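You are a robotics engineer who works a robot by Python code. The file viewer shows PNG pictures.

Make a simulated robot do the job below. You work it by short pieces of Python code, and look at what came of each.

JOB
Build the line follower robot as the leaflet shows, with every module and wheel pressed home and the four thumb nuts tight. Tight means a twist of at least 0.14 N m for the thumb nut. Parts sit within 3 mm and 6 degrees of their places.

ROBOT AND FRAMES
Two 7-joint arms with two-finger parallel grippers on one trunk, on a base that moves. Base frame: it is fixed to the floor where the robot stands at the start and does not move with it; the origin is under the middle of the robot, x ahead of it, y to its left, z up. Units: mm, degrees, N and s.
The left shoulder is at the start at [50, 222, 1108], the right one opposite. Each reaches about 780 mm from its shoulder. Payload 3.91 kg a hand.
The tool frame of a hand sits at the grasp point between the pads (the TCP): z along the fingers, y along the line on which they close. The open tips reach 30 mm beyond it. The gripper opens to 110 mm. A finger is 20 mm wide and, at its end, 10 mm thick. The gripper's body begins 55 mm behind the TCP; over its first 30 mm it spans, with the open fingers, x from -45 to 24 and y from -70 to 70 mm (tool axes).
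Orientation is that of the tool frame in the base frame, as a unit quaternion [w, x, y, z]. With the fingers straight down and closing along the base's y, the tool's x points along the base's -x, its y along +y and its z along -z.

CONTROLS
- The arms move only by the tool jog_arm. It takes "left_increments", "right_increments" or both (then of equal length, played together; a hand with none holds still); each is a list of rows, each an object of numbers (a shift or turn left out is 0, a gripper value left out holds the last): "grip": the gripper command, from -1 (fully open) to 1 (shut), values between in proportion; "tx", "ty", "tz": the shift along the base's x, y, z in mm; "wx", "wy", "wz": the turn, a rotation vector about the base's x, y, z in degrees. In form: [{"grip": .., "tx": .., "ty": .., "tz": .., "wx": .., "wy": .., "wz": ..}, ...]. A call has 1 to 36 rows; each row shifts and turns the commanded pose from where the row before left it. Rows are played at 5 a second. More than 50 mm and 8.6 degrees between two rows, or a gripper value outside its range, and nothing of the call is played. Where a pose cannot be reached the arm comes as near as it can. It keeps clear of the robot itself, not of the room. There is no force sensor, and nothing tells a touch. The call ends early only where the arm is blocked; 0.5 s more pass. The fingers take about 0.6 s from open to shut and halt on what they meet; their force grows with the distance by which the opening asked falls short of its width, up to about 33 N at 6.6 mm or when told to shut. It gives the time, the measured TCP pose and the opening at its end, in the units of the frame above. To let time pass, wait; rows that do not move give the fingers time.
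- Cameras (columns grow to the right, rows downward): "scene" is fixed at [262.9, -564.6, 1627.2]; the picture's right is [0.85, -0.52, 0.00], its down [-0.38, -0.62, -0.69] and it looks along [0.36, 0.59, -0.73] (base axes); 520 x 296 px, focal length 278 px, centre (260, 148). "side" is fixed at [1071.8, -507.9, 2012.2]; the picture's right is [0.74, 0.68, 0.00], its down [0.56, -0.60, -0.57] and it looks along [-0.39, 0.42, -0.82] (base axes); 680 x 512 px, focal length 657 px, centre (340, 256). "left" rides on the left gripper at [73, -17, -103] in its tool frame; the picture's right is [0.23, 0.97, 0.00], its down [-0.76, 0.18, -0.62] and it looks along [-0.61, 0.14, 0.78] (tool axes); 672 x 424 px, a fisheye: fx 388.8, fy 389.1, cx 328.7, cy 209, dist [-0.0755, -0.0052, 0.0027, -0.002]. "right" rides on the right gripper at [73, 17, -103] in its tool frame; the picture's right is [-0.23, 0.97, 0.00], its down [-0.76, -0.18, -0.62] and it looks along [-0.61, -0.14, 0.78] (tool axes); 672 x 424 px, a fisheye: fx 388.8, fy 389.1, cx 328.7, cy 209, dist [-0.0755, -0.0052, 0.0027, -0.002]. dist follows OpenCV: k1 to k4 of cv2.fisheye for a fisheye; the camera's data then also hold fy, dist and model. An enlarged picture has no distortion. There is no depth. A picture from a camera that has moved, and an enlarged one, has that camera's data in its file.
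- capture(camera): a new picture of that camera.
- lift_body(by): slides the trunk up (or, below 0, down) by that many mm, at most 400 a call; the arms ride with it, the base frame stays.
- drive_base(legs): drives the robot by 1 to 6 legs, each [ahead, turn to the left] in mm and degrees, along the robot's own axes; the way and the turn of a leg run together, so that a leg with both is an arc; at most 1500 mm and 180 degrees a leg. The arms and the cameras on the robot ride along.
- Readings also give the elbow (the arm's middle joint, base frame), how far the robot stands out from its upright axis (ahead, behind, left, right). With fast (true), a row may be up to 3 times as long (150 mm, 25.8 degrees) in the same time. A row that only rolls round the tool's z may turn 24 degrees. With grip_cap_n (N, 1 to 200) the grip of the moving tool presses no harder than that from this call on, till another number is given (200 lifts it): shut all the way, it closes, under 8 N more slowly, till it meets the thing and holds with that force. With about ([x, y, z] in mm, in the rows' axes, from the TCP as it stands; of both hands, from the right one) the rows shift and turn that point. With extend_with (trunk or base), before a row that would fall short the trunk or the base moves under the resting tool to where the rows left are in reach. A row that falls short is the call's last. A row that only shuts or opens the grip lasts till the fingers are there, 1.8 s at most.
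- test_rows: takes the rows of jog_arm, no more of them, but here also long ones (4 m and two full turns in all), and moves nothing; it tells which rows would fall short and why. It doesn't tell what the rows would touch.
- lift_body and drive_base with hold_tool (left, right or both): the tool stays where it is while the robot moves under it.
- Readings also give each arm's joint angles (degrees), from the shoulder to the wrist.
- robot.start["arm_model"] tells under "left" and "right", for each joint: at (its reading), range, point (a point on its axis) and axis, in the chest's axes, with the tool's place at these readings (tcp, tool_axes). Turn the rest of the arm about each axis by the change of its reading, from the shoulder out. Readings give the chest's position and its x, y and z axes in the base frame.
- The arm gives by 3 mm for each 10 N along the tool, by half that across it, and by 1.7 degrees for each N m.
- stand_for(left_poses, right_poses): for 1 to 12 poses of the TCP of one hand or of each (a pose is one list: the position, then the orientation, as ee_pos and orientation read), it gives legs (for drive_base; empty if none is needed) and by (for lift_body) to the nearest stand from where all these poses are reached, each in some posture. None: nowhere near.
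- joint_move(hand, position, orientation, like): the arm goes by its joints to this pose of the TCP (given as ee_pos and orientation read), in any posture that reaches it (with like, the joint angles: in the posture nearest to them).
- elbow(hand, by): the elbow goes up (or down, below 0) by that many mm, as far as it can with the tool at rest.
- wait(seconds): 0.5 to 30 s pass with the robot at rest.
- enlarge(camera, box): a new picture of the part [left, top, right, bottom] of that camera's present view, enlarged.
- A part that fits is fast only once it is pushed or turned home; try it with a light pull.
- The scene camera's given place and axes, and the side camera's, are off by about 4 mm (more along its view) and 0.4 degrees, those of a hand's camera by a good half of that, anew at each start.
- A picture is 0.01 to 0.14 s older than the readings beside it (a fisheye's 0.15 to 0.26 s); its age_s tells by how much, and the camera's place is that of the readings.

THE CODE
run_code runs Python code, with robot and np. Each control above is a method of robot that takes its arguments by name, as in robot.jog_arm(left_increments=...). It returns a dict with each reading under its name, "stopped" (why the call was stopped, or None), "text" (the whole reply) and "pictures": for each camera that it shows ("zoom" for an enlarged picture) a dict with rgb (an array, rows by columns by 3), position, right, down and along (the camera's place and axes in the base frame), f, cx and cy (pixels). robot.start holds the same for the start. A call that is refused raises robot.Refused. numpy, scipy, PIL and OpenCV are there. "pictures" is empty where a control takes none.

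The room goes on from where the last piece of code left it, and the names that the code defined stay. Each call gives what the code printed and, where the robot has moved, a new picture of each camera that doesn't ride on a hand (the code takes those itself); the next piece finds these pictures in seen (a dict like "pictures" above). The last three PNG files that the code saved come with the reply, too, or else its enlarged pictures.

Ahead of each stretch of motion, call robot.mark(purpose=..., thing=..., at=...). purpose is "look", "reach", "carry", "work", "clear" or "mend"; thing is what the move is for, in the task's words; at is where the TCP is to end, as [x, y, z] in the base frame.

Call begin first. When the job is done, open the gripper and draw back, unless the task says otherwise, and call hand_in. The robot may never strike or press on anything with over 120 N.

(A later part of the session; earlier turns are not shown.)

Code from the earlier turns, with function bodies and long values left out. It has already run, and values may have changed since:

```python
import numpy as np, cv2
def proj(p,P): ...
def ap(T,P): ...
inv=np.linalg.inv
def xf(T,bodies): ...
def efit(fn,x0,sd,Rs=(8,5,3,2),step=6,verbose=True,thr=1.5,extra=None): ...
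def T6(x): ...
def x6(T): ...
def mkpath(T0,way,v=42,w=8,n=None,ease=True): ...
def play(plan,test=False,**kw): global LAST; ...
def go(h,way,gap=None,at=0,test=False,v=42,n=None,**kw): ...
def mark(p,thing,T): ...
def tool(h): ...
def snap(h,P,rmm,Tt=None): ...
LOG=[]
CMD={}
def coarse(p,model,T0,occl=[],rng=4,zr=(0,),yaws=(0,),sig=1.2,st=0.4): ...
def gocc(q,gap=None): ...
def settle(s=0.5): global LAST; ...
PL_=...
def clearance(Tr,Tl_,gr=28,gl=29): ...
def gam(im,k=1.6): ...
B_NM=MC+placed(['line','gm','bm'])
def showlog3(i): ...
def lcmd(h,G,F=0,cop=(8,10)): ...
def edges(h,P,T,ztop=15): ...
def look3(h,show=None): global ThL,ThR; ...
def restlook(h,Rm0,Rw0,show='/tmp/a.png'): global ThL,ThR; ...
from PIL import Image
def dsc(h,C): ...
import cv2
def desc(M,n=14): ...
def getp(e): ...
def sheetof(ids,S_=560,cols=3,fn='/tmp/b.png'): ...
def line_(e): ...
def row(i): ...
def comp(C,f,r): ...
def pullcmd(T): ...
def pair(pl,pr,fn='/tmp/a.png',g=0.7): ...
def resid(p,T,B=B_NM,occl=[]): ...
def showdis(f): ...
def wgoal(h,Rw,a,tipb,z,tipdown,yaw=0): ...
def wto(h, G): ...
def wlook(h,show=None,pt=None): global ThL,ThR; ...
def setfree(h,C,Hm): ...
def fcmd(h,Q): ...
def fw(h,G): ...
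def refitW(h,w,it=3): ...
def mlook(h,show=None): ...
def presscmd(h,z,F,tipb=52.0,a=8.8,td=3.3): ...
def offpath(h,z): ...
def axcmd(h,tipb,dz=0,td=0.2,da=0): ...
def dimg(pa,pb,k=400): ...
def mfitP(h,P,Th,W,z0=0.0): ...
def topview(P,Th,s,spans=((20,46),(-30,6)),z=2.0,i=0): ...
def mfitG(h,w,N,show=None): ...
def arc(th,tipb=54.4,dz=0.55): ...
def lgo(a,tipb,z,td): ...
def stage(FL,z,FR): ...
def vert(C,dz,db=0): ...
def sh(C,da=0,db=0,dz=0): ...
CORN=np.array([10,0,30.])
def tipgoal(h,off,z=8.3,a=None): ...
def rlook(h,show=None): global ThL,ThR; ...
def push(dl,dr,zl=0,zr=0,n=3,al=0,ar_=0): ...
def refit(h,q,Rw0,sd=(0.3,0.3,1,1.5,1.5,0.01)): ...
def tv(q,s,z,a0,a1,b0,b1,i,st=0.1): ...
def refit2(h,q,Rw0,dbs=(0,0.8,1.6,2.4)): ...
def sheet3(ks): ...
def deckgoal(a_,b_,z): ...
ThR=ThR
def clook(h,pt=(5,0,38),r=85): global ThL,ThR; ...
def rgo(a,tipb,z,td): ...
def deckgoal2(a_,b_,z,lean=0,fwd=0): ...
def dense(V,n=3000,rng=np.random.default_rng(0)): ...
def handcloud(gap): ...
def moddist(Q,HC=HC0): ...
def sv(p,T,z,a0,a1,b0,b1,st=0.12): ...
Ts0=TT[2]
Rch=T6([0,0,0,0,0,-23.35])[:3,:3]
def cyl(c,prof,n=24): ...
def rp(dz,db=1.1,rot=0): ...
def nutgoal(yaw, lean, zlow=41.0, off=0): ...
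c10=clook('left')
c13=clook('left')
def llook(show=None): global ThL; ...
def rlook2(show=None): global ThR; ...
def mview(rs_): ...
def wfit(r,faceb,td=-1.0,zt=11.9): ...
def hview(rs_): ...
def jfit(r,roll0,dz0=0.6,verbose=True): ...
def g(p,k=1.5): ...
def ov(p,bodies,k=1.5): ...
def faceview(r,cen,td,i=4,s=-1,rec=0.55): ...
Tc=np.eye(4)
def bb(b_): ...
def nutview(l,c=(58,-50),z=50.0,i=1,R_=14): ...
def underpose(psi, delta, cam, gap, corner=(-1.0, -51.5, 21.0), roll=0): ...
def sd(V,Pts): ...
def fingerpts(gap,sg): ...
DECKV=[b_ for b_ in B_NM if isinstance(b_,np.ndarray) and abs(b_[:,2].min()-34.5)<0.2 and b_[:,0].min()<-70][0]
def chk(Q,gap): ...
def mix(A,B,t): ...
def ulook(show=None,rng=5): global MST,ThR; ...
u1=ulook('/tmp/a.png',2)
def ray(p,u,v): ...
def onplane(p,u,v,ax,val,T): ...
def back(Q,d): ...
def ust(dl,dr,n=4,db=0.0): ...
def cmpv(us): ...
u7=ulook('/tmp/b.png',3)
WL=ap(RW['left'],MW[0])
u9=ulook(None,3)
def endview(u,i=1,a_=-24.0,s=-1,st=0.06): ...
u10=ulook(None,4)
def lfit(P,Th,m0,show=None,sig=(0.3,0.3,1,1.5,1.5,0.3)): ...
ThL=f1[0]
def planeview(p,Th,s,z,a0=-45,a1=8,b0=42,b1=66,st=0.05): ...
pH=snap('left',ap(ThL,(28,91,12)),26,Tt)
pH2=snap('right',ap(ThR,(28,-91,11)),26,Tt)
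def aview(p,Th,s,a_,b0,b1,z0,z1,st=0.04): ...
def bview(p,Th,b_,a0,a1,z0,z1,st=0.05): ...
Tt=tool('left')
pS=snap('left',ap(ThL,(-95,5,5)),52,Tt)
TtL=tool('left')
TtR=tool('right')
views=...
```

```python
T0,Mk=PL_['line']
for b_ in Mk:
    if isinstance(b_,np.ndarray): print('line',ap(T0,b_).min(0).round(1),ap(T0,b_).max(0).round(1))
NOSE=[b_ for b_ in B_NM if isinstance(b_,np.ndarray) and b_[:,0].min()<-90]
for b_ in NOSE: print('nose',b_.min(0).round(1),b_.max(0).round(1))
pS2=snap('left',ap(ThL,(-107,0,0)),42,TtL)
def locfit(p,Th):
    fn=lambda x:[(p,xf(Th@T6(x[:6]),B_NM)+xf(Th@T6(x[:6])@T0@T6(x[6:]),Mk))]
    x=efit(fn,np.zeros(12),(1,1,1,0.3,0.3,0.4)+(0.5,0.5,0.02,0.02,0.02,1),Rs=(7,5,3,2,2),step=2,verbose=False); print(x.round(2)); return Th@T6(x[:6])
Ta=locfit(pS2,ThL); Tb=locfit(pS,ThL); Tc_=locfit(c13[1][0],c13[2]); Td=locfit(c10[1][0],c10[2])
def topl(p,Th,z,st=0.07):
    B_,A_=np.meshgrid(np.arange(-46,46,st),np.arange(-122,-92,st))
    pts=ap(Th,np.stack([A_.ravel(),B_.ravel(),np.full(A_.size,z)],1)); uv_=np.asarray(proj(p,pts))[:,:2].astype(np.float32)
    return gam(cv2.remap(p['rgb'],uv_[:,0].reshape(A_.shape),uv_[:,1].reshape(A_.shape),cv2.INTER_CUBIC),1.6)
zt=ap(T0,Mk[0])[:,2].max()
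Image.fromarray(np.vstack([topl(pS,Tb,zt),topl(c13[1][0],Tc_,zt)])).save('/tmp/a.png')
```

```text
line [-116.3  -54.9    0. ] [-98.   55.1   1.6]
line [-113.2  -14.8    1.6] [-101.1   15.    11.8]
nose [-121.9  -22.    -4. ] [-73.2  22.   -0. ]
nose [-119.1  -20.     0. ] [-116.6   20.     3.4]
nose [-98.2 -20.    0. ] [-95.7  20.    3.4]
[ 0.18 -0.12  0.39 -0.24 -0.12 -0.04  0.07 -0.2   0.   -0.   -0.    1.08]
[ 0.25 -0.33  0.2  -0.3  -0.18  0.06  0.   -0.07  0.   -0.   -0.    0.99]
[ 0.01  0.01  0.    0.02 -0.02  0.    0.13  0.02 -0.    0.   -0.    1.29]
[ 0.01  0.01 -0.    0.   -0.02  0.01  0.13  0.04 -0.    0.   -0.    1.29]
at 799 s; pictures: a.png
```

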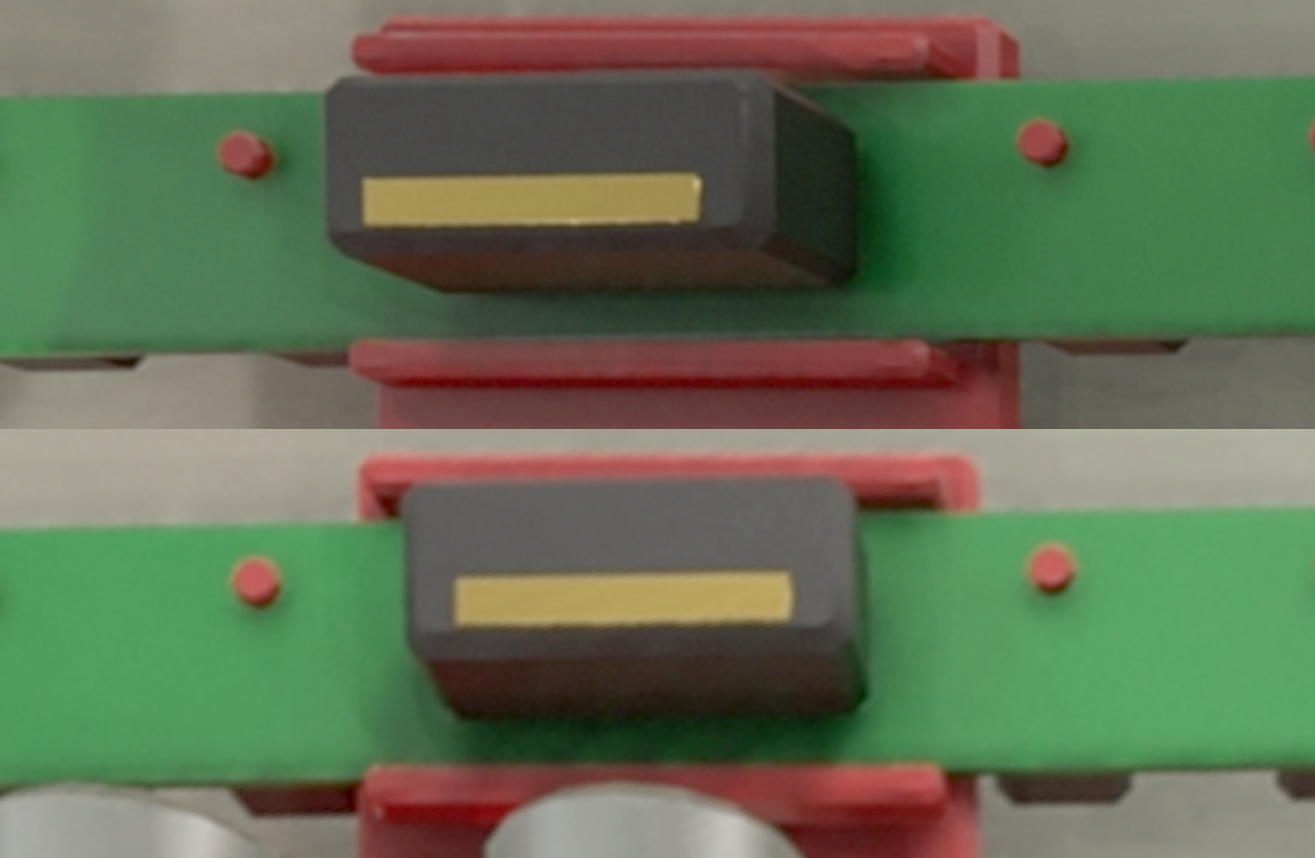

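```python
def scan(o,path,out,d=0):
    if d>4: return
    if isinstance(o,dict):
        if 'rgb' in o and 'position' in o: out.append((path,o)); return
        if len(o)<60:
            for k,v in o.items(): scan(v,path+'[%r]'%(k,),out,d+1)
    elif isinstance(o,(list,tuple)) and len(o)<40:
        for i,v in enumerate(o): scan(v,path+'[%d]'%i,out,d+1)
found=[]
for k,v in list(globals().items()):
    if k in ('LOG','found') or k.startswith('_'): continue
    scan(v,k,found)
seenid=set(); names_=[]
for pth,p in found:
    if id(p) in seenid: continue
    seenid.add(id(p))
    uv_=np.asarray(proj(p,ap(Ts0,np.array([[-107,0,2.]]))))[0]; h_,w_=p['rgb'].shape[:2]
    dist=np.linalg.norm(np.array(p['position'])-ap(Ts0,(-107,0,2.)))
    if 0<uv_[0]<w_ and 0<uv_[1]<h_ and dist<400: names_.append(pth)
print(len(found),names_)
for i,(C_,r_) in enumerate(LOG):
    t=r_.get('time_s',0)
    if 405<t<453:
        H=inv(Tc)@C_['left']; print(t,ap(H,(0,0,25)).round(1),'g',r_['left_finger_gap'],'ydir',H[:3,1].round(3),'z',H[:3,2].round(2))
```

```text
1024 ['a[2][2]', 'b[2][2]', 'A[4]', 'f[2][0][0]', 'q[2][2]', 'V[0][0]', 'V[1][0]', 'P[4]', "SNAP['left']", 'q2[2][2]', 'q1[2][2]', 'Bq[4]', 'qw', 'grp[0][0][1]', 'grp[6][0][0]', "M1['qw']", "M2['qw']", 'z3', 'za', 'zb', 'zw2', 'HIST[1][1][2][2]', 'HIST[2][0][2][2]', 'HIST[2][1][2][2]', "F3['qw']", 'zq', 'zlw', "Mctl['qw']", "Mb['qw']", 'picsL[3]', 'picsR[3]', 'k0[1][4]', 'k1[1][4]', 'k3[1][4]', 'r1[2][2]', 'r2[2][2]', 'k4[1][4]', 'k5[1][4]', 'k6[1][4]', 'k7[1][4]', 'k8[2][4]', 'k9[2][4]', 'ka[1][4]', 'ra[1][4]', 'kb[1][4]', 'rb[1][4]', 'kc[1][4]', 'rc[1][4]', 'kd[1][4]', 'rd[1][4]', 're_[1][4]', 'ke[1][4]', 'r3[2][2]', 'r4[2][2]', 'kL[1][4]', 'kR[1][4]', 'kL2[1][4]', 'kR2[1][4]', 'rL[2][4]', 'w[2][2]', 'kL5[1][4]', 'kR5[1][4]', 'kL6[1][4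]', 'kR6[1][4]', 'kL7[1][4]', 'kR7[1][4]', 'w1[2][2]', 'kL8[1][4]', 'w2[2][2]', 'kL9[1][4]', 'w3[2][2]', 'w4[2][2]', 'w5[2][2]', 'mR0[1][4]', 'w7[2][2]', 'w9[2][2]', 'w11[2][2]', 'w13[2][2]', 'w15[2][2]', 'mR1[1][4]', 'w17[2][2]', 'w18[2][2]', 'w19[2][2]', 'w20[2][2]', 'w21[2][2]', 'w22[2][2]', 'mL2[1][4]', 'mR2[1][4]', 'w23[2][2]', 'w24[2][2]', 'w25[2][2]', 'w28[2][2]', 'w30[2][2]', 'w33[2][2]', 'w34[2][2]', 'w35[2][2]', 'w36[2][2]', 'w37[2][2]', 'w38[2][2]', 'w39[2][2]', 'w40[2][2]', 'w41[2][2]', 'w42[2][2]', 'w43[2][2]', 'w44[2][2]', 'w45[2][2]', 'w46[2][2]', 'w47[2][2]', 'c1[1][0]', 'w48[2][2]', 'c2[1][0]', 'c3[1][0]', 'w49[2][2]', 'w50[2][2]', 'c4[1][0]', 'w51[2][2]', 'c5[1][0]', 'w52[2][2]', 'c6[1][0]', 'w53[2][2]', 'c7[1][0]', 'w54[2][2]', 'c8[1][0]', 'w55[2][2]', 'c9[1][0]', 'w57[2][2]', 'c10[1][0]', 'w58[2][2]', 'w59[2][2]', 'w60[2][2]', 'c11[1][0]', 'w61[2][2]', 'c12[1][0]', 'w62[2][2]', 'c13[1][0]', 'r5[2][2]', 'r6[2][2]', 'r7[2][2]', 'r8[2][2]', 'r9[2][2]', 'r10[2][2]', 'r11[2][2]', 'r12[2][2]', 'r13[2][2]', 'pS2']
407.5 [-107.4  -11.4   13.8] g 28.9 ydir [-0.04  1.    0.  ] z [ 0.71  0.03 -0.71]
408.5 [-107.4  -11.4   13.8] g 28.9 ydir [-0.04  1.    0.  ] z [ 0.71  0.03 -0.71]
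413.6 [-107.4  -11.4   13.8] g 28.9 ydir [-0.04  1.    0.  ] z [ 0.71  0.03 -0.71]
415.4 [-107.4  -11.4   13.8] g 28.9 ydir [-0.04  1.    0.  ] z [ 0.71  0.03 -0.71]
420.5 [-107.4  -11.4   13.8] g 28.9 ydir [-0.04  1.    0.  ] z [ 0.71  0.03 -0.71]
422.5 [-107.4  -11.4   13.8] g 28.9 ydir [-0.04  1.    0.  ] z [ 0.71  0.03 -0.71]
423.9 [-107.4  -11.4   13.8] g 28.9 ydir [-0.04  1.    0.  ] z [ 0.71  0.03 -0.71]
425.3 [-107.4  -11.4   13.8] g 28.9 ydir [-0.04  1.    0.  ] z [ 0.71  0.03 -0.71]
429.5 [-107.4  -11.4   13.8] g 28.9 ydir [-0.04  1.    0.  ] z [ 0.71  0.03 -0.71]
431.5 [-107.4  -11.4   13.8] g 28.9 ydir [-0.04  1.    0.  ] z [ 0.71  0.03 -0.71]
435.6 [-107.4  -11.4   13.8] g 28.9 ydir [-0.04  1.    0.  ] z [ 0.71  0.03 -0.71]
438.1 [-107.4  -11.4   16.8] g 28.9 ydir [-0.04  1.    0.  ] z [ 0.71  0.03 -0.71]
439.8 [-107.4  -11.4   19.8] g 28.9 ydir [-0.04  1.    0.  ] z [ 0.71  0.03 -0.71]
441.3 [-107.   -12.1   13.1] g 28.9 ydir [-0.04  1.    0.  ] z [ 0.71  0.03 -0.71]
442.1 [-106.5  -12.1   11.6] g 28.9 ydir [-0.04  1.    0.  ] z [ 0.71  0.03 -0.71]
443.0 [-106.1  -12.1   10.1] g 28.9 ydir [-0.04  1.    0.  ] z [ 0.71  0.03 -0.71]
443.9 [-105.6  -12.1    8.6] g 28.9 ydir [-0.04  1.    0.  ] z [ 0.71  0.03 -0.71]
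445.4 [-108.5  -11.8   17.9] g 28.9 ydir [-0.04  1.    0.  ] z [ 0.71  0.03 -0.71]
446.6 [-108.6  -11.2   13.2] g 28.9 ydir [-0.04  1.    0.  ] z [ 0.71  0.03 -0.71]
448.5 [-107.6  -11.2   13.6] g 28.9 ydir [-0.04  1.    0.  ] z [ 0.71  0.03 -0.71]
449.6 [-107.2  -11.2   12.1] g 28.9 ydir [-0.04  1.    0.  ] z [ 0.71  0.03 -0.71]
450.7 [-107.9  -11.2   15.4] g 28.9 ydir [-0.04  1.    0.  ] z [ 0.71  0.03 -0.71]
452.1 [-107.4  -11.2   12.8] g 41.7 ydir [-0.04  1.    0.  ] z [ 0.71  0.03 -0.71]
at 799 s; pictures: none, as the robot has not moved
```

```python
def findTh(o):
    for v in o:
        if isinstance(v,np.ndarray) and v.shape==(4,4) and np.linalg.norm(v[:3,3]-Ts0[:3,3])<40 and v[2,2]>0.99: return v
def locfit2(p,Th,nm):
    fn=lambda x:[(p,xf(Th@T6(x[:6]),B_NM)+xf(Th@T6(x[:6])@T0@T6(x[6:]),Mk))]
    x=efit(fn,np.zeros(12),(1,1,1,0.3,0.3,0.4)+(0.5,0.5,0.02,0.02,0.02,1.5),Rs=(7,5,3,2,2),step=3,verbose=False)
    print(nm,'da %.2f db %.2f yaw %.2f'%(x[6],x[7],x[11]),'cam',ap(inv(Th),np.array(p['position'],float)).round(0)); return Th@T6(x[:6])
for nm in ['k0','k1','k4','k7','ka','ke','kL','kL5','kL8','mL2','w1','w2','w19','w20','w36','w38','w40','w44','c1','c2','c4','c9','c13']:
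    o=globals()[nm]; Th=findTh(o)
    pp=[p for pth,p in found if pth.startswith(nm+'[') and pth in names_]
    if Th is None or not pp: print(nm,'-'); continue
    locfit2(pp[0],Th,nm)
sheet=[]
for nm in ['qw','z3','za','zb','zw2','zq','zlw']:
    p=globals()[nm]; sheet.append(cv2.resize(gam(p['rgb'],1.4),(380,380)))
sheet.append(sheet[0]*0)
Image.fromarray(np.vstack([np.hstack(sheet[:4]),np.hstack(sheet[4:])])).save('/tmp/a.png')
```

```text
k0 da 0.05 db -0.07 yaw 0.44 cam [  6.  84. 155.]
k1 da -0.07 db -0.08 yaw 0.35 cam [  4.  82. 155.]
k4 da -0.08 db -0.10 yaw 0.37 cam [  3.  82. 155.]
k7 da -0.08 db -0.10 yaw 0.34 cam [  2.  81. 154.]
ka da -0.04 db -0.11 yaw 0.44 cam [  3.  82. 164.]
ke da -0.07 db -0.11 yaw 0.33 cam [  2.  79. 155.]
kL da -0.06 db -0.11 yaw 0.33 cam [  2.  79. 155.]
kL5 da -0.10 db -0.09 yaw 0.29 cam [  3.  79. 154.]
kL8 da -0.09 db -0.06 yaw 0.44 cam [  2.  79. 155.]
mL2 da -0.06 db -0.10 yaw 0.32 cam [  3.  78. 156.]
w1 da 0.03 db -0.08 yaw 1.41 cam [ 60. -82. 191.]
w2 da 0.04 db -0.16 yaw 1.27 cam [ 59. -77. 191.]
w19 da 0.01 db -0.04 yaw 1.38 cam [ 47. -90. 158.]
w20 da -0.13 db -0.11 yaw 0.27 cam [  2.  80. 154.]
w36 da -0.02 db -0.10 yaw 1.33 cam [ 48. -96. 159.]
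w38 da -0.01 db -0.09 yaw 1.37 cam [ 48. -96. 159.]
w40 da -0.11 db -0.14 yaw 0.29 cam [  2.  81. 154.]
w44 da -0.11 db -0.11 yaw 0.31 cam [  3.  80. 154.]
c1 da 0.08 db -0.02 yaw 0.69 cam [  5.  46. 197.]
c2 da -0.27 db 0.04 yaw 1.03 cam [-17. -40. 191.]
c4 da -0.34 db 0.05 yaw 1.15 cam [-19. -39. 188.]
c9 da 0.08 db 0.01 yaw 0.75 cam [  4.  46. 197.]
c13 da 0.14 db 0.03 yaw 1.32 cam [  4.  45. 197.]
at 799 s; pictures: a.png
```

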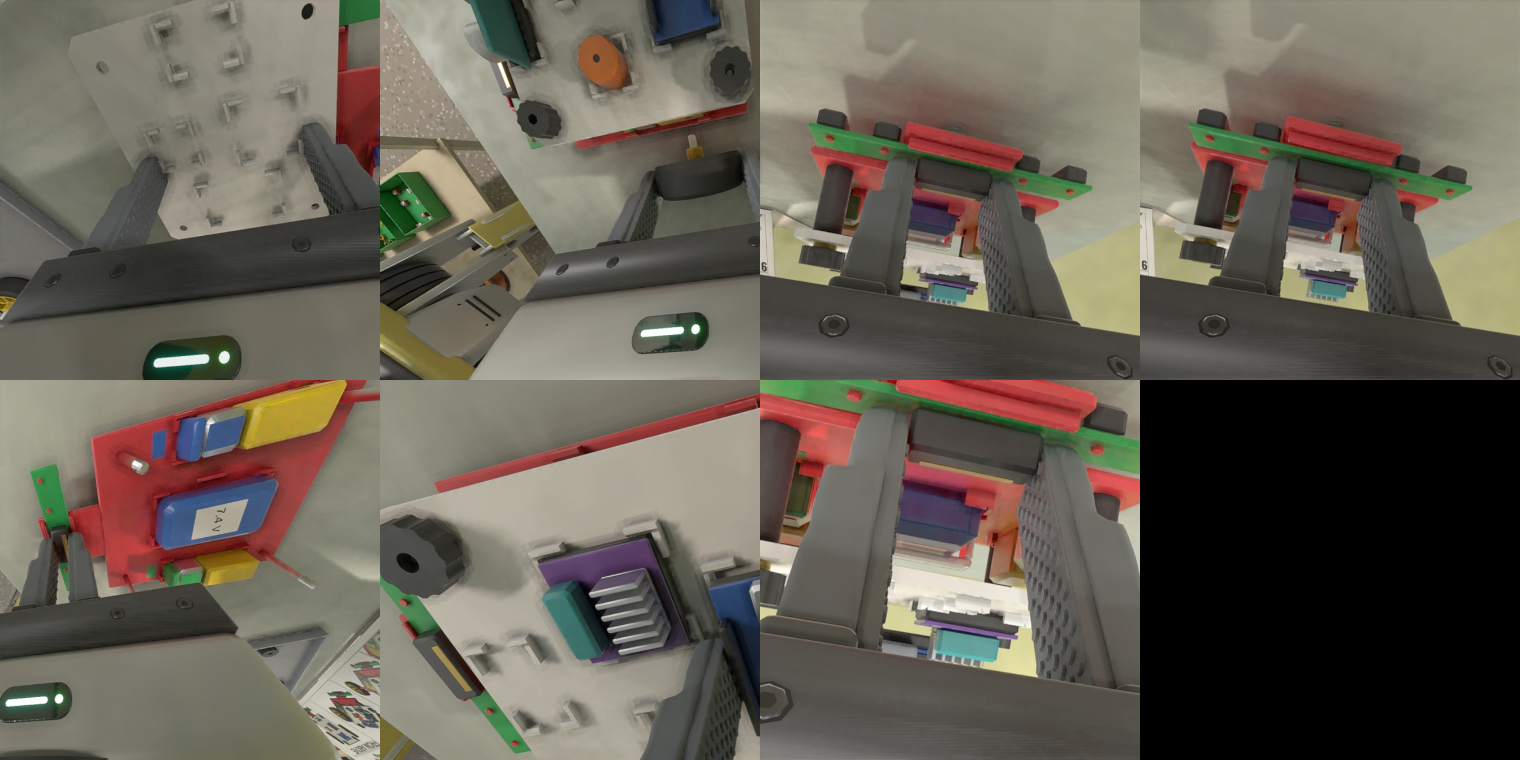

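```python
HmL=inv(ThL)@tool('left'); setfree('left',CMD['left'],HmL)
def nudgepose(off,z=-5.0,lean=3,yaw=0.9):
    Q=nutgoal(-yaw,lean); Q[:3,3]+=np.array([-108.0,55.1+off,z])-ap(Q,CORN); return Q
Qe=nudgepose(4.0); Qu=Qe.copy(); Qu[:3,3]+=np.array([0,14,14])
Qm=mix(HmL,Qu,0.5); Qm[:3,3]=[-85,112,58]
pl_=mkpath(HmL,[Qm,Qu,Qe],n=11)
PLATE=[b_ for b_ in B_NM if isinstance(b_,np.ndarray) and b_[:,2].min()<-3.5 and b_[:,1].max()>60][0]; BOARD=ap(T0,Mk[0])
for i,Q in enumerate(pl_):
    hc=handcloud(60 if i<5 else 0); P_=ap(Q,hc)
    print(Q[:3,3].round(0),min(moddist(Q,hc).values()),'deck %.0f plate %.0f board %.1f wheel %.0f minz %.0f'%(sd(DECKV,P_),sd(PLATE,P_),sd(BOARD,P_),sd(WL,P_),P_[:,2].min()),'clr %.0f'%clearance(u10[0],Q,60,60))
pL=[fcmd('left',Q) for Q in pl_]
r=play({'left':(pL,{})},test=True)
```

```text
[-49. 129.  70.] 26.5 deck 22 plate 55 board 42.0 wheel 38 minz 40 clr 178
[-58. 126.  68.] 30.1 deck 25 plate 51 board 39.8 wheel 37 minz 37 clr 180
[-68. 122.  65.] 34.5 deck 30 plate 49 board 37.0 wheel 37 minz 33 clr 183
[-77. 118.  62.] 40.7 deck 37 plate 49 board 33.7 wheel 37 minz 29 clr 176
[-84. 113.  58.] 39.6 deck 37 plate 51 board 29.9 wheel 38 minz 25 clr 162
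[-91. 108.  55.] 34.2 deck 28 plate 40 board 31.4 wheel 73 minz 23 clr 148
[-98. 103.  52.] 36.7 deck 30 plate 36 board 29.1 wheel 81 minz 20 clr 132
[-104.   97.   48.] 35.1 deck 31 plate 34 board 25.9 wheel 87 minz 16 clr 114
[-108.   89.   42.] 31.7 deck 28 plate 29 board 20.6 wheel 83 minz 11 clr 94
[-108.   79.   33.] 27.0 deck 21 plate 23 board 11.8 wheel 77 minz 2 clr 77
[-108.   71.   24.] 24.0 deck 19 plate 23 board 3.5 wheel 71 minz -6 clr 68
11 rows: every row is in reach
at 799 s; pictures: scene, side
```

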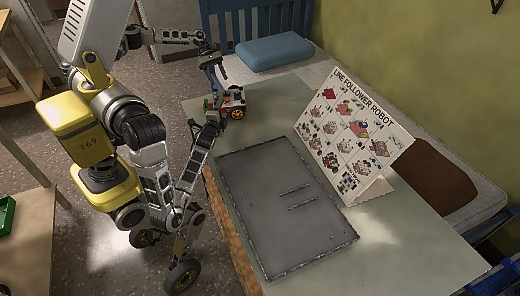

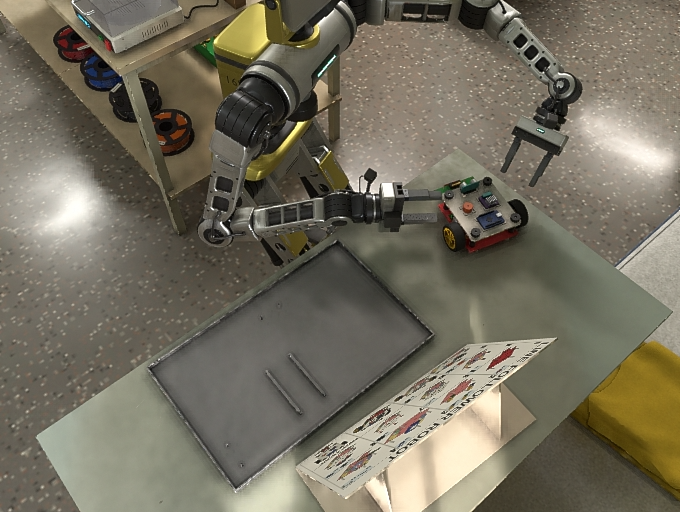

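```python
mark('reach','line sensor (check that it is fast)',pL[-1])
play({'left':(pL,{1:0})},grip_cap_n=200); settle()
def slook(show=None):
    global ThL
    Tt=tool('left'); Th=ThL
    P=[snap('left',ap(Th,(-85,10,15)),70,Tt),snap('left',ap(Th,(-107,8,2)),32,Tt),snap('left',ap(Th,(-108,54,1)),16,Tt)]
    oc=gocc(P[0]); Th=coarse(P[0],B_NM,Th,oc+xf(Th@T0,Mk),4,(-1,0,1))
    fn=lambda x:[(p,xf(Th@T6(x[:6]),B_NM)+xf(Th@T6(x[:6])@T0@T6(x[6:]+np.array([0,0,0,0,0,0.9])),Mk)+oc) for p in P[:2]]
    x=efit(fn,np.zeros(12),(2,2,2,0.5,0.5,0.6)+(0.5,1,0.05,0.05,0.05,1),Rs=(12,9,7,5,3,2,2),step=3,verbose=False)
    Th=Th@T6(x[:6]); ThL=Th; Hm=inv(Th)@Tt
    print('sensor da %.2f db %.2f yaw %.2f'%(x[6],x[7],x[11]+0.9),'| finger face at board height',ap(Hm,(10,0,24)).round(2),'cmd-TCP',(Rch.T@(CMD['left'][:3,3]-Ts0[:3,3])-Hm[:3,3]).round(2),'chassis',x6(Th))
    if show: Image.fromarray(np.hstack([gam(P[1]['rgb'],1.5),gam(P[2]['rgb'],1.5)])).save(show)
    return Hm,P,Th
s1=slook('/tmp/a.png'); MST=np.zeros(6); u11=ulook(None,2)
```

```text
t=801.1 left cmd [613.77 491.8  865.82] psi 66.8 off [-2.  -0.8 -0.1] [ 0.1 -0.1 -0. ] gap 0.2 J [ 103   26 -119   91  -75   66  -68]
sensor da 0.02 db -0.00 yaw 1.03 | finger face at board height [-109.73   58.      1.47] cmd-TCP [-0.25  1.62  0.2 ] chassis [684.87 382.53 840.18  -0.08   0.24 -23.76]
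motor da 0.48 db 0.50 z -0.39 rollout -0.01 pitch -0.16 yaw -0.30 wheel rel [ 0.26 -0.51  0.03  0.18 -0.47  0.  ]
pad tip edge [[-17.06, -100.09, 31.81], [-35.85, -93.34, 30.56]] delta 2.62 roll -3.60 gap 59.9 cmd-TCP [-2.76 -1.3   2.7 ] chassis [685.22 383.71 840.91  -0.06  -0.09 -23.57]
at 802 s; pictures: scene, side, a.png
```

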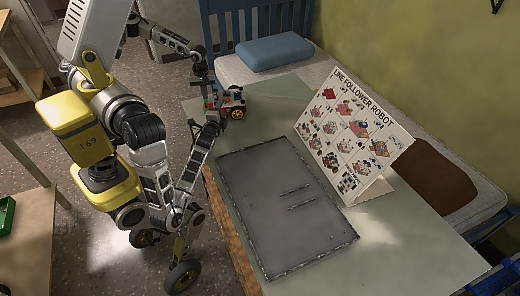

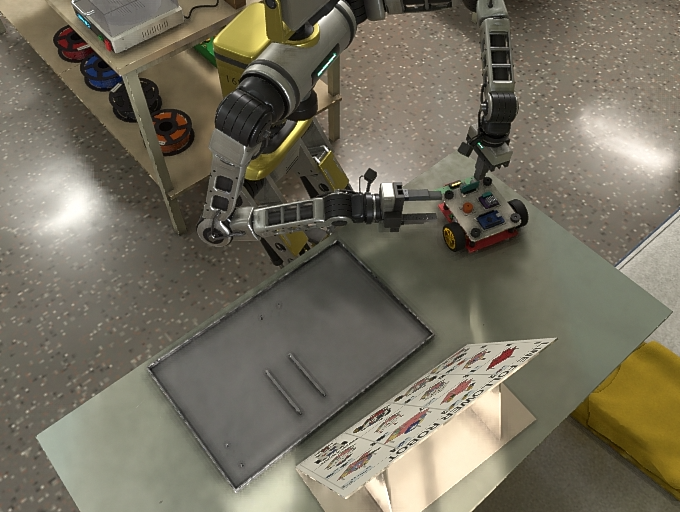

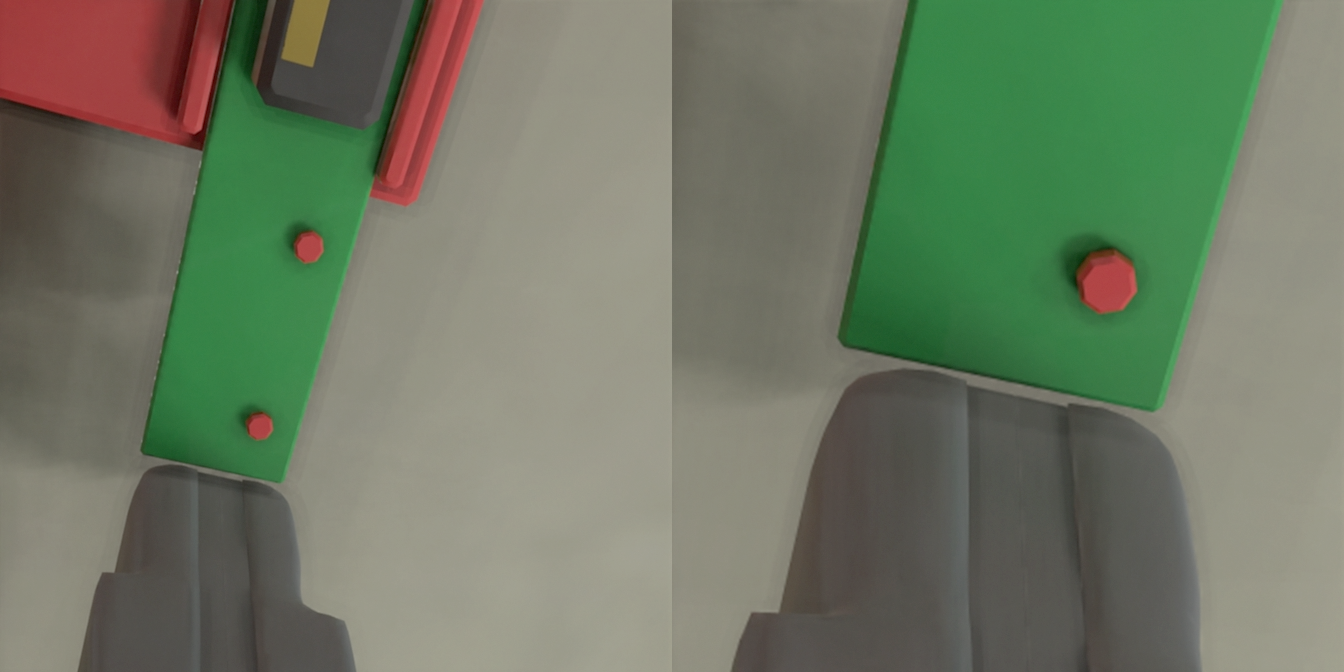

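```python
Ca=sh(CMD['left'],1.2,-1.8,-0.3); Cb=sh(Ca,0,-1.8,0)
mark('work','line sensor (check that it is fast)',Cb)
play({'left':(mkpath(CMD['left'],[Ca],n=2)+mkpath(Ca,[Cb],n=4),{})}); settle()
s2=slook('/tmp/a.png'); MST=np.zeros(6); u12=ulook(None,2)
D=u11[0]@inv(u12[0]); print('car motion from the resting right hand',x6(D),'nose',(ap(D,(-107,55,1))-np.array([-107,55,1])).round(2))
def topl2(s_,st=0.06):
    B_,A_=np.meshgrid(np.arange(5,62,st),np.arange(-122,-92,st))
    pts=ap(s_[2],np.stack([A_.ravel(),B_.ravel(),np.full(A_.size,1.6)],1)); p=s_[1][1]; uv_=np.asarray(proj(p,pts))[:,:2].astype(np.float32)
    return gam(cv2.remap(p['rgb'],uv_[:,0].reshape(A_.shape),uv_[:,1].reshape(A_.shape),cv2.INTER_CUBIC),1.6)
Image.fromarray(np.vstack([topl2(s1),topl2(s2)])).save('/tmp/b.png')
```

```text
t=803.0 left cmd [613.44 488.02 865.52] psi 66.8 off [-0.6 -1.2 -0.1] [ 0.  -0.2  0.1] gap 0.2 J [ 103   25 -119   91  -75   66  -68]
sensor da 0.04 db 0.01 yaw 1.04 | finger face at board height [-107.38   54.96    1.51] cmd-TCP [-1.42  1.05 -0.13] chassis [683.92 382.79 839.98  -0.12   0.16 -23.8 ]
motor da 0.49 db 0.49 z -0.35 rollout 0.04 pitch -0.22 yaw -0.30 wheel rel [ 0.24 -0.49  0.04  0.21 -0.42  0.  ]
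pad tip edge [[-17.11, -100.16, 31.84], [-35.9, -93.41, 30.57]] delta 2.63 roll -3.64 gap 59.9 cmd-TCP [-2.68 -1.24  2.68] chassis [685.26 383.79 840.9   -0.03  -0.06 -23.56]
car motion from the resting right hand [ 0.01  0.08 -0.    0.02  0.04  0.01] nose [-0.    0.06  0.08]
at 804 s; pictures: scene, side, a.png, b.png
```

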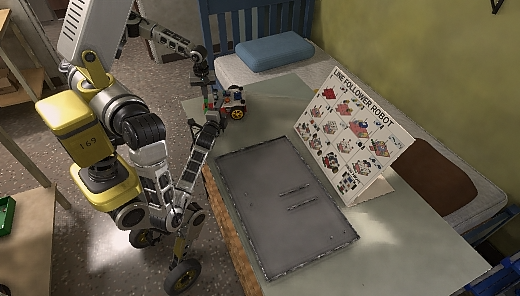

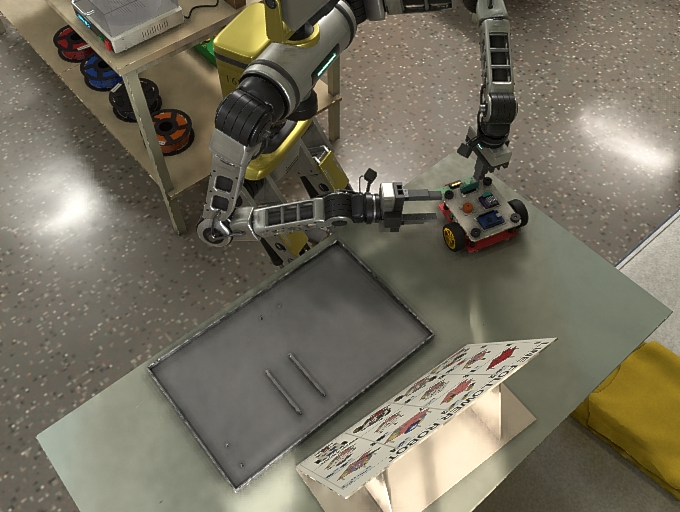

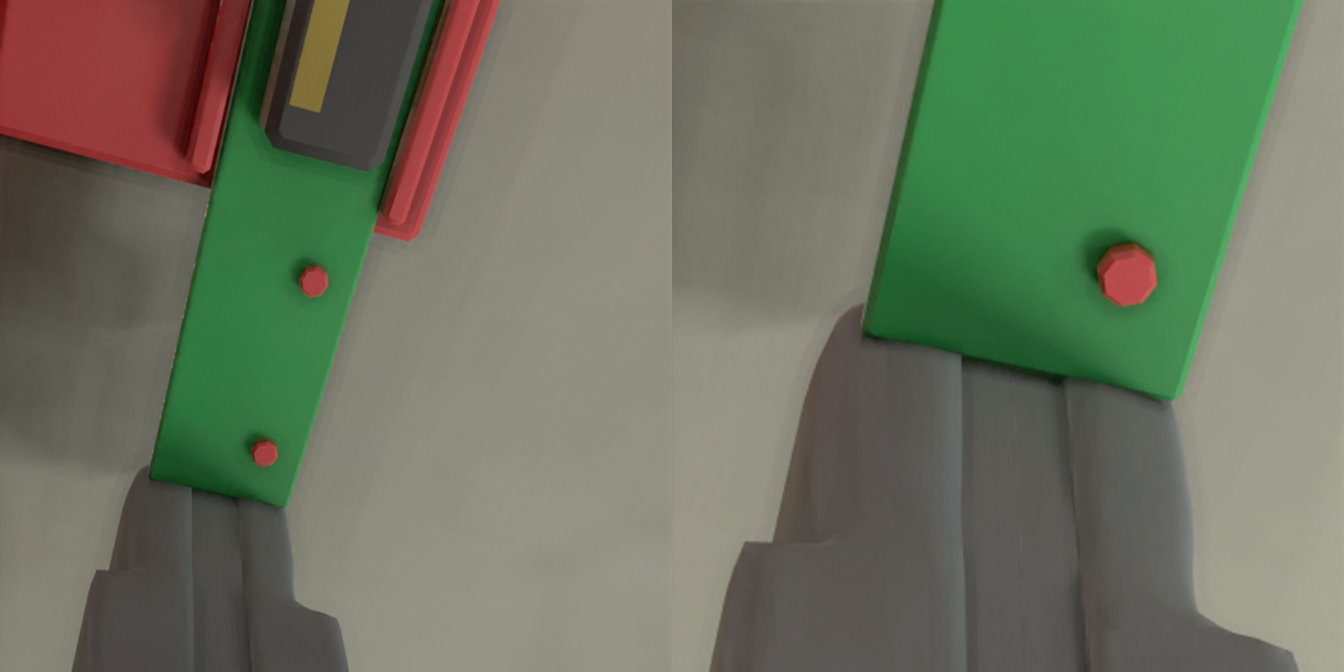

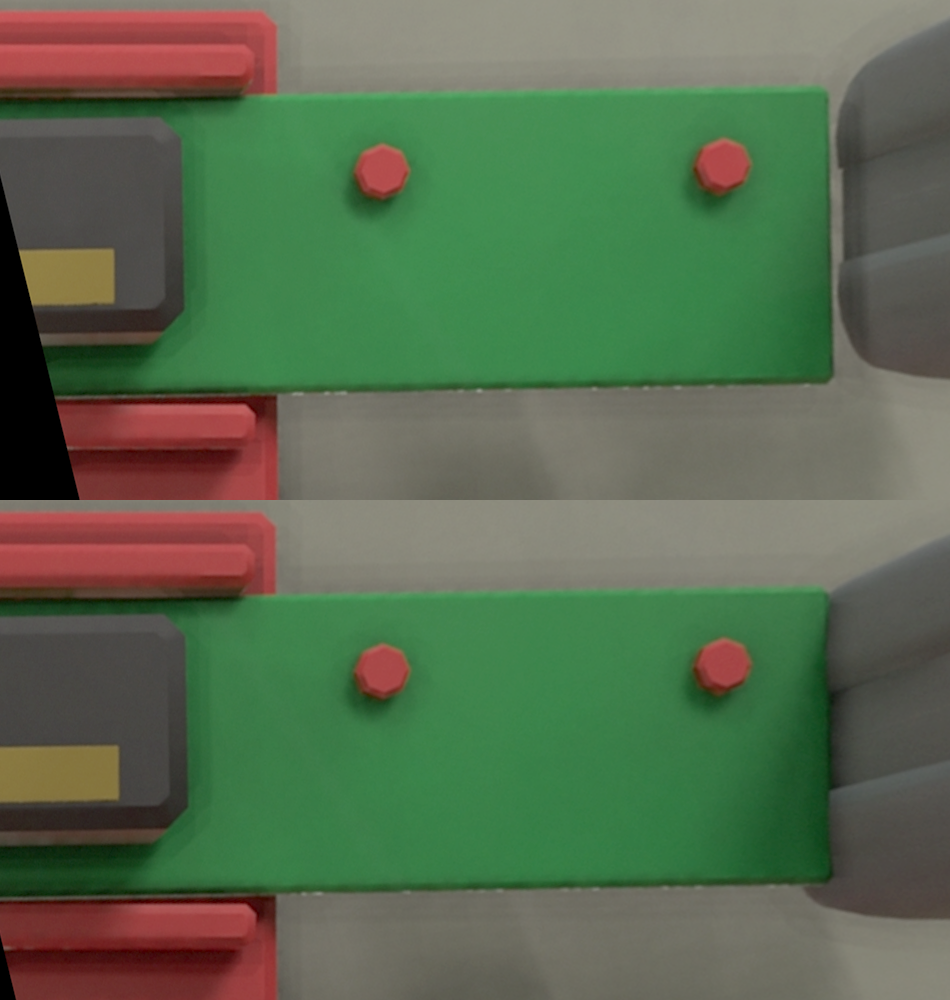

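```python
go('left',[sh(CMD['left'],0,-0.7,0)],n=3); settle()
s3=slook('/tmp/a.png'); MST=np.zeros(6); u13=ulook(None,2)
D=u11[0]@inv(u13[0]); print('car motion from the resting right hand',x6(D),'nose',(ap(D,(-107,55,1))-np.array([-107,55,1])).round(2))
Image.fromarray(np.vstack([topl2(s2),topl2(s3)])).save('/tmp/b.png')
```

```text
t=804.6 left cmd [613.16 487.38 865.52] psi 66.8 off [ 0.2 -0.6 -0.2] [ 0.  -0.2  0.1] gap 0.2 J [ 103   25 -119   91  -75   66  -68]
sensor da 0.03 db 0.01 yaw 0.98 | finger face at board height [-106.63   54.72    1.52] cmd-TCP [-2.18  0.59 -0.16] chassis [685.02 382.88 840.01  -0.18   0.25 -23.66]
motor da 0.49 db 0.51 z -0.33 rollout 0.09 pitch -0.28 yaw -0.27 wheel rel [ 0.25 -0.48  0.04  0.21 -0.42  0.  ]
pad tip edge [[-17.29, -100.02, 31.84], [-36.07, -93.25, 30.57]] delta 2.63 roll -3.63 gap 59.9 cmd-TCP [-2.48 -1.4   2.68] chassis [685.29 383.64 840.91  -0.04  -0.07 -23.5 ]
car motion from the resting right hand [ 0.1  -0.04  0.01  0.02  0.02  0.07] nose [ 0.03 -0.17  0.07]
at 805 s; pictures: scene, side, a.png, b.png
```

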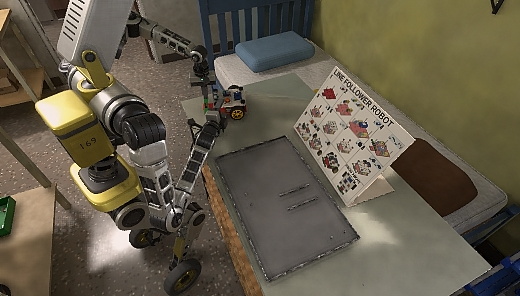

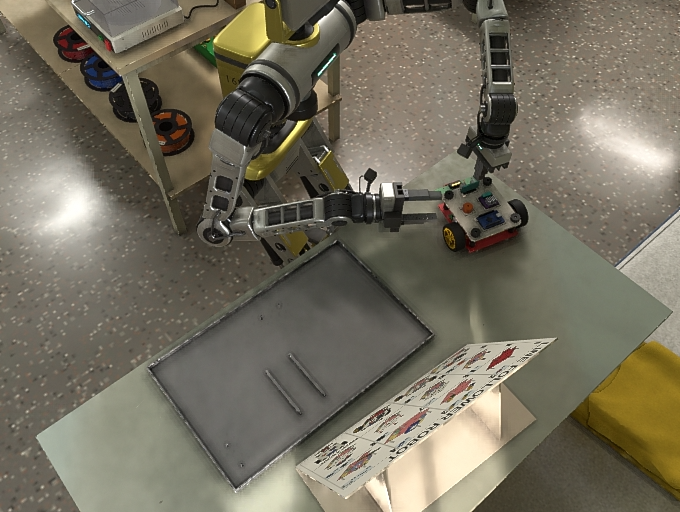

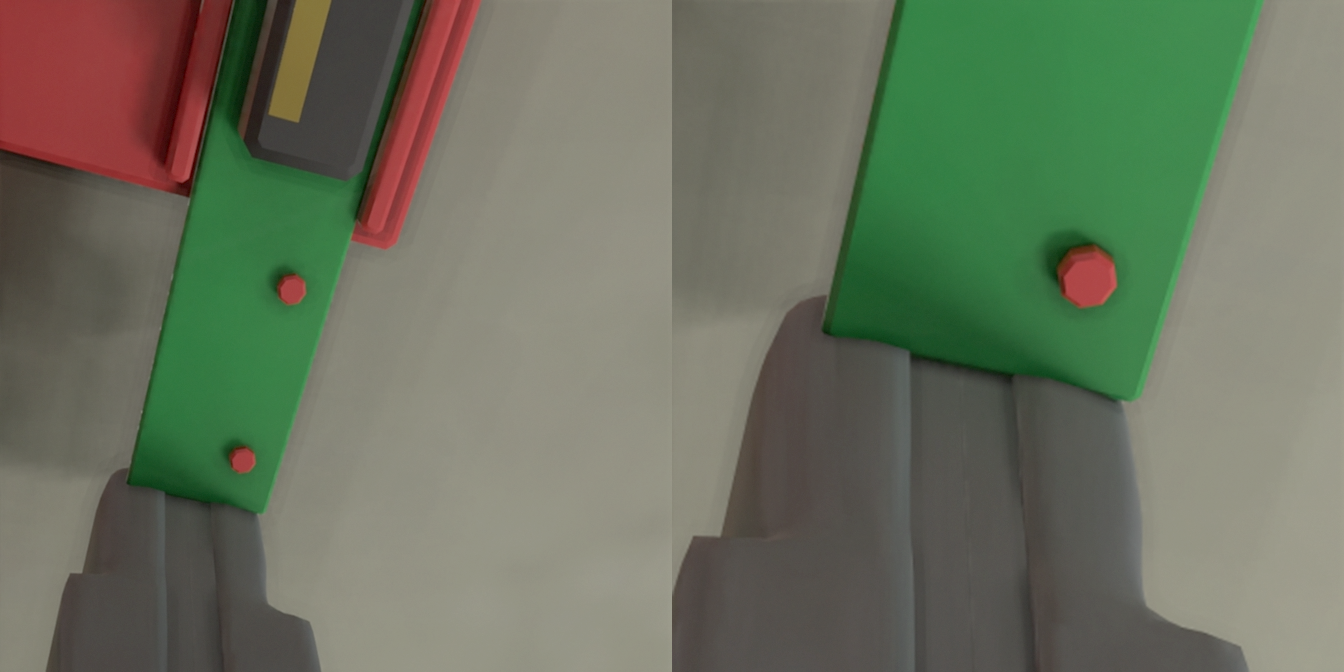

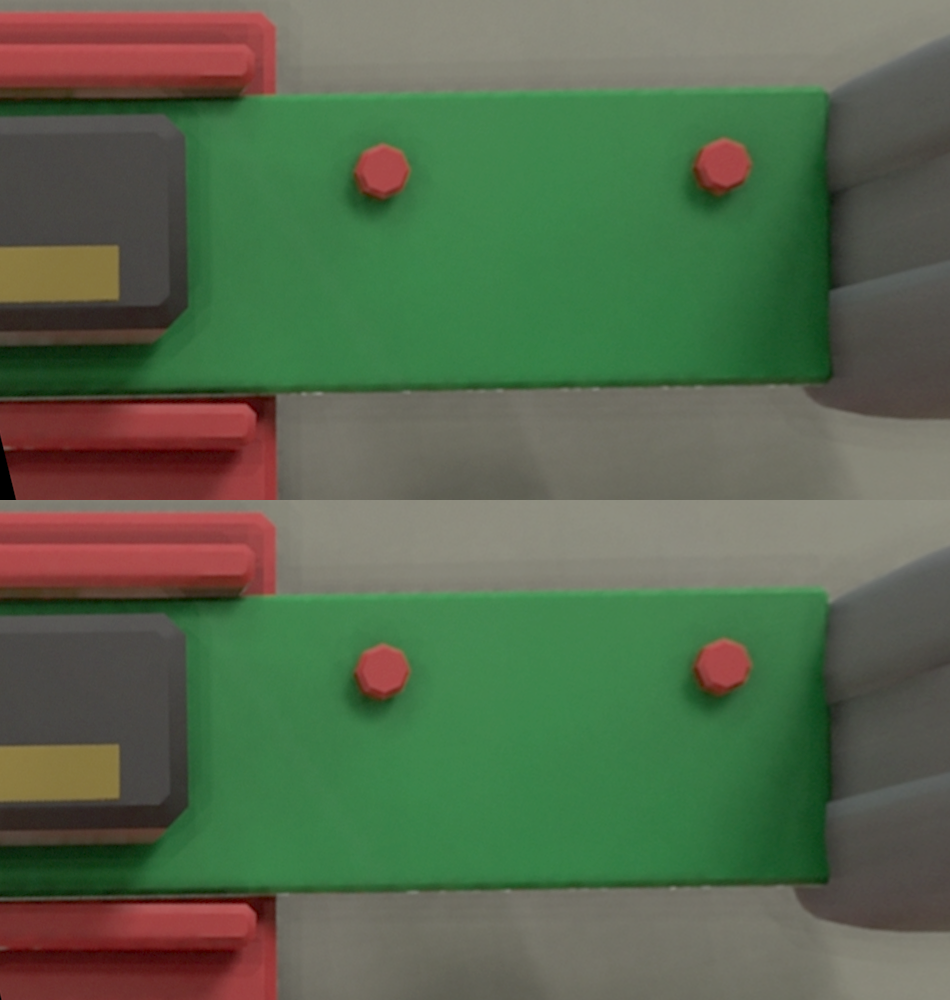

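```python
go('left',[sh(CMD['left'],0,-0.7,0)],n=3); settle()
s4=slook(); MST=np.zeros(6); u14=ulook(None,2)
D=u11[0]@inv(u14[0]); print('car motion from the resting right hand',x6(D),'nose',(ap(D,(-107,55,1))-np.array([-107,55,1])).round(2))
Image.fromarray(np.vstack([topl2(s3),topl2(s4)])).save('/tmp/b.png')
Image.fromarray(np.hstack([endview(u10),endview(u14)])).save('/tmp/c.png')
```

```text
t=805.7 left cmd [612.89 486.74 865.52] psi 66.8 off [ 0.5  0.1 -0.2] [-0.  -0.1  0.1] gap 0.2 J [ 103   25 -119   91  -75   66  -68]
sensor da 0.03 db 0.02 yaw 1.01 | finger face at board height [-106.64   54.76    1.5 ] cmd-TCP [-2.17 -0.17 -0.12] chassis [685.01 382.88 839.97  -0.13   0.24 -23.67]
motor da 0.46 db 0.49 z -0.37 rollout -0.01 pitch -0.17 yaw -0.28 wheel rel [ 0.25 -0.48  0.03  0.13 -0.45  0.  ]
pad tip edge [[-17.27, -100.02, 31.83], [-36.05, -93.25, 30.56]] delta 2.63 roll -3.63 gap 59.9 cmd-TCP [-2.51 -1.4   2.68] chassis [685.27 383.6  840.91  -0.04  -0.07 -23.5 ]
car motion from the resting right hand [ 0.07 -0.04  0.01  0.02  0.02  0.07] nose [ 0.   -0.17  0.07]
at 806 s; pictures: scene, side, b.png, c.png
```

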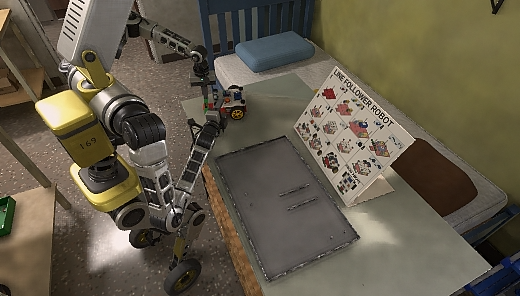

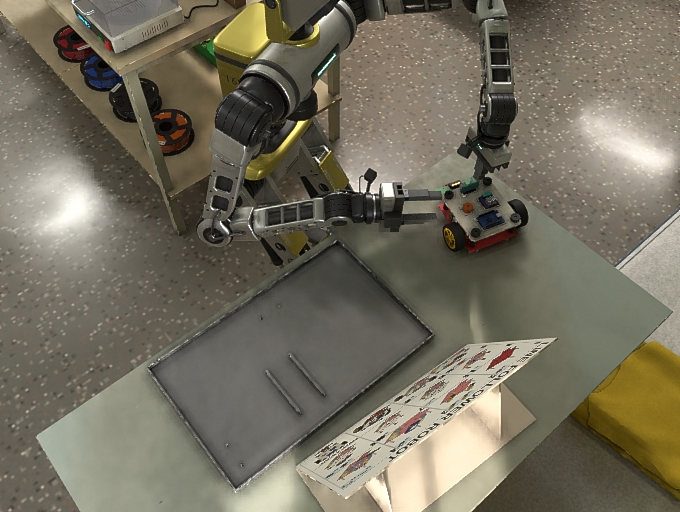

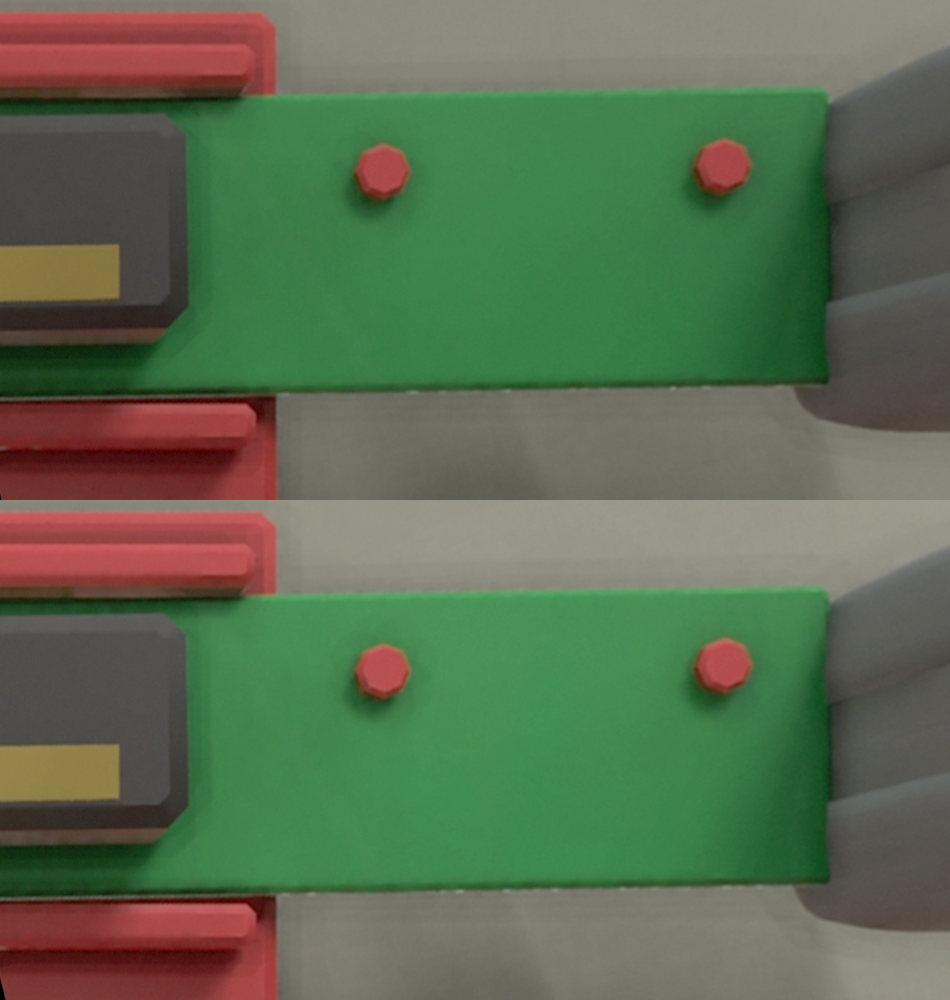

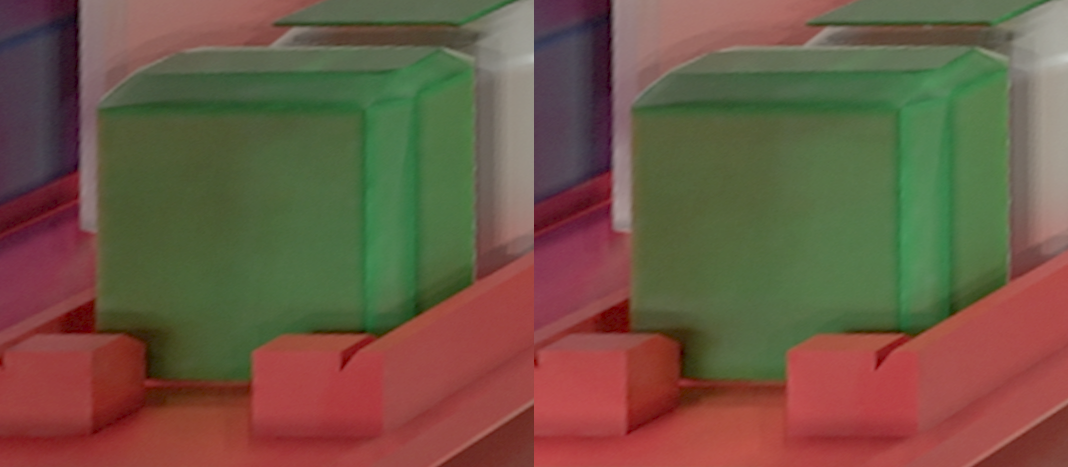

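```python
setfree('left',CMD['left'],s4[0]); setfree('right',CMD['right'],u14[0])
A1=s4[0].copy(); A1[:3,3]+=np.array([0,14,6])
A3=nutgoal(-30,40); A3[:3,3]=[-62,158,110]
A2=mix(A1,A3,0.45); A2[:3,3]=[-98,118,68]
pl_=mkpath(s4[0],[A1],n=2)+mkpath(A1,[A2,A3],n=8)
for i,Q in enumerate(pl_):
    hc=handcloud(0 if i<5 else 100); P_=ap(Q,hc)
    print(Q[:3,3].round(0),min(moddist(Q,hc).values()),'deck %.0f board %.1f wheel %.0f'%(sd(DECKV,P_),sd(BOARD,P_),sd(WL,P_)))
B1=back(u14[0],55); B1[2,3]+=45
pr_=mkpath(u14[0],[B1],n=10)
print(B1[:3,3].round(0),'minz',[round(ap(Q,handcloud(100))[:,2].min()) for Q in pr_[::3]])
pL=[fcmd('left',Q) for Q in pl_]; pR=[fcmd('right',Q) for Q in pr_]
r=play({'left':(pL,{}),'right':(pR,{})},test=True)
```

```text
[-107.   73.   28.] 23.3 deck 18 board 5.8 wheel 73
[-107.   80.   31.] 26.1 deck 20 board 12.8 wheel 75
[-107.   85.   36.] 28.9 deck 24 board 17.0 wheel 79
[-105.   97.   47.] 34.9 deck 31 board 25.2 wheel 87
[-101.  110.   60.] 41.1 deck 36 board 35.2 wheel 84
[-96. 123.  73.] 56.6 deck 53 board 40.6 wheel 48
[-88. 135.  85.] 71.2 deck 65 board 51.3 wheel 61
[-77. 146.  97.] 68.0 deck 59 board 62.8 wheel 74
[-67. 154. 106.] 69.3 deck 53 board 73.3 wheel 84
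[-62. 158. 110.] 71.3 deck 53 board 78.4 wheel 89
[ -57. -175.  107.] minz [-2, 13, 29, 41]
10 rows: right hand would fall short: row 9 (row 9: joint 4 at its end (1 is at the shoulder); short by 5.0 mm and 0.0 degrees; the last pose is in reach with the trunk moved by 50.0 mm; with extend_with the robot looks for a place from which the rows are in reach)
at 806 s; pictures: scene, side
```

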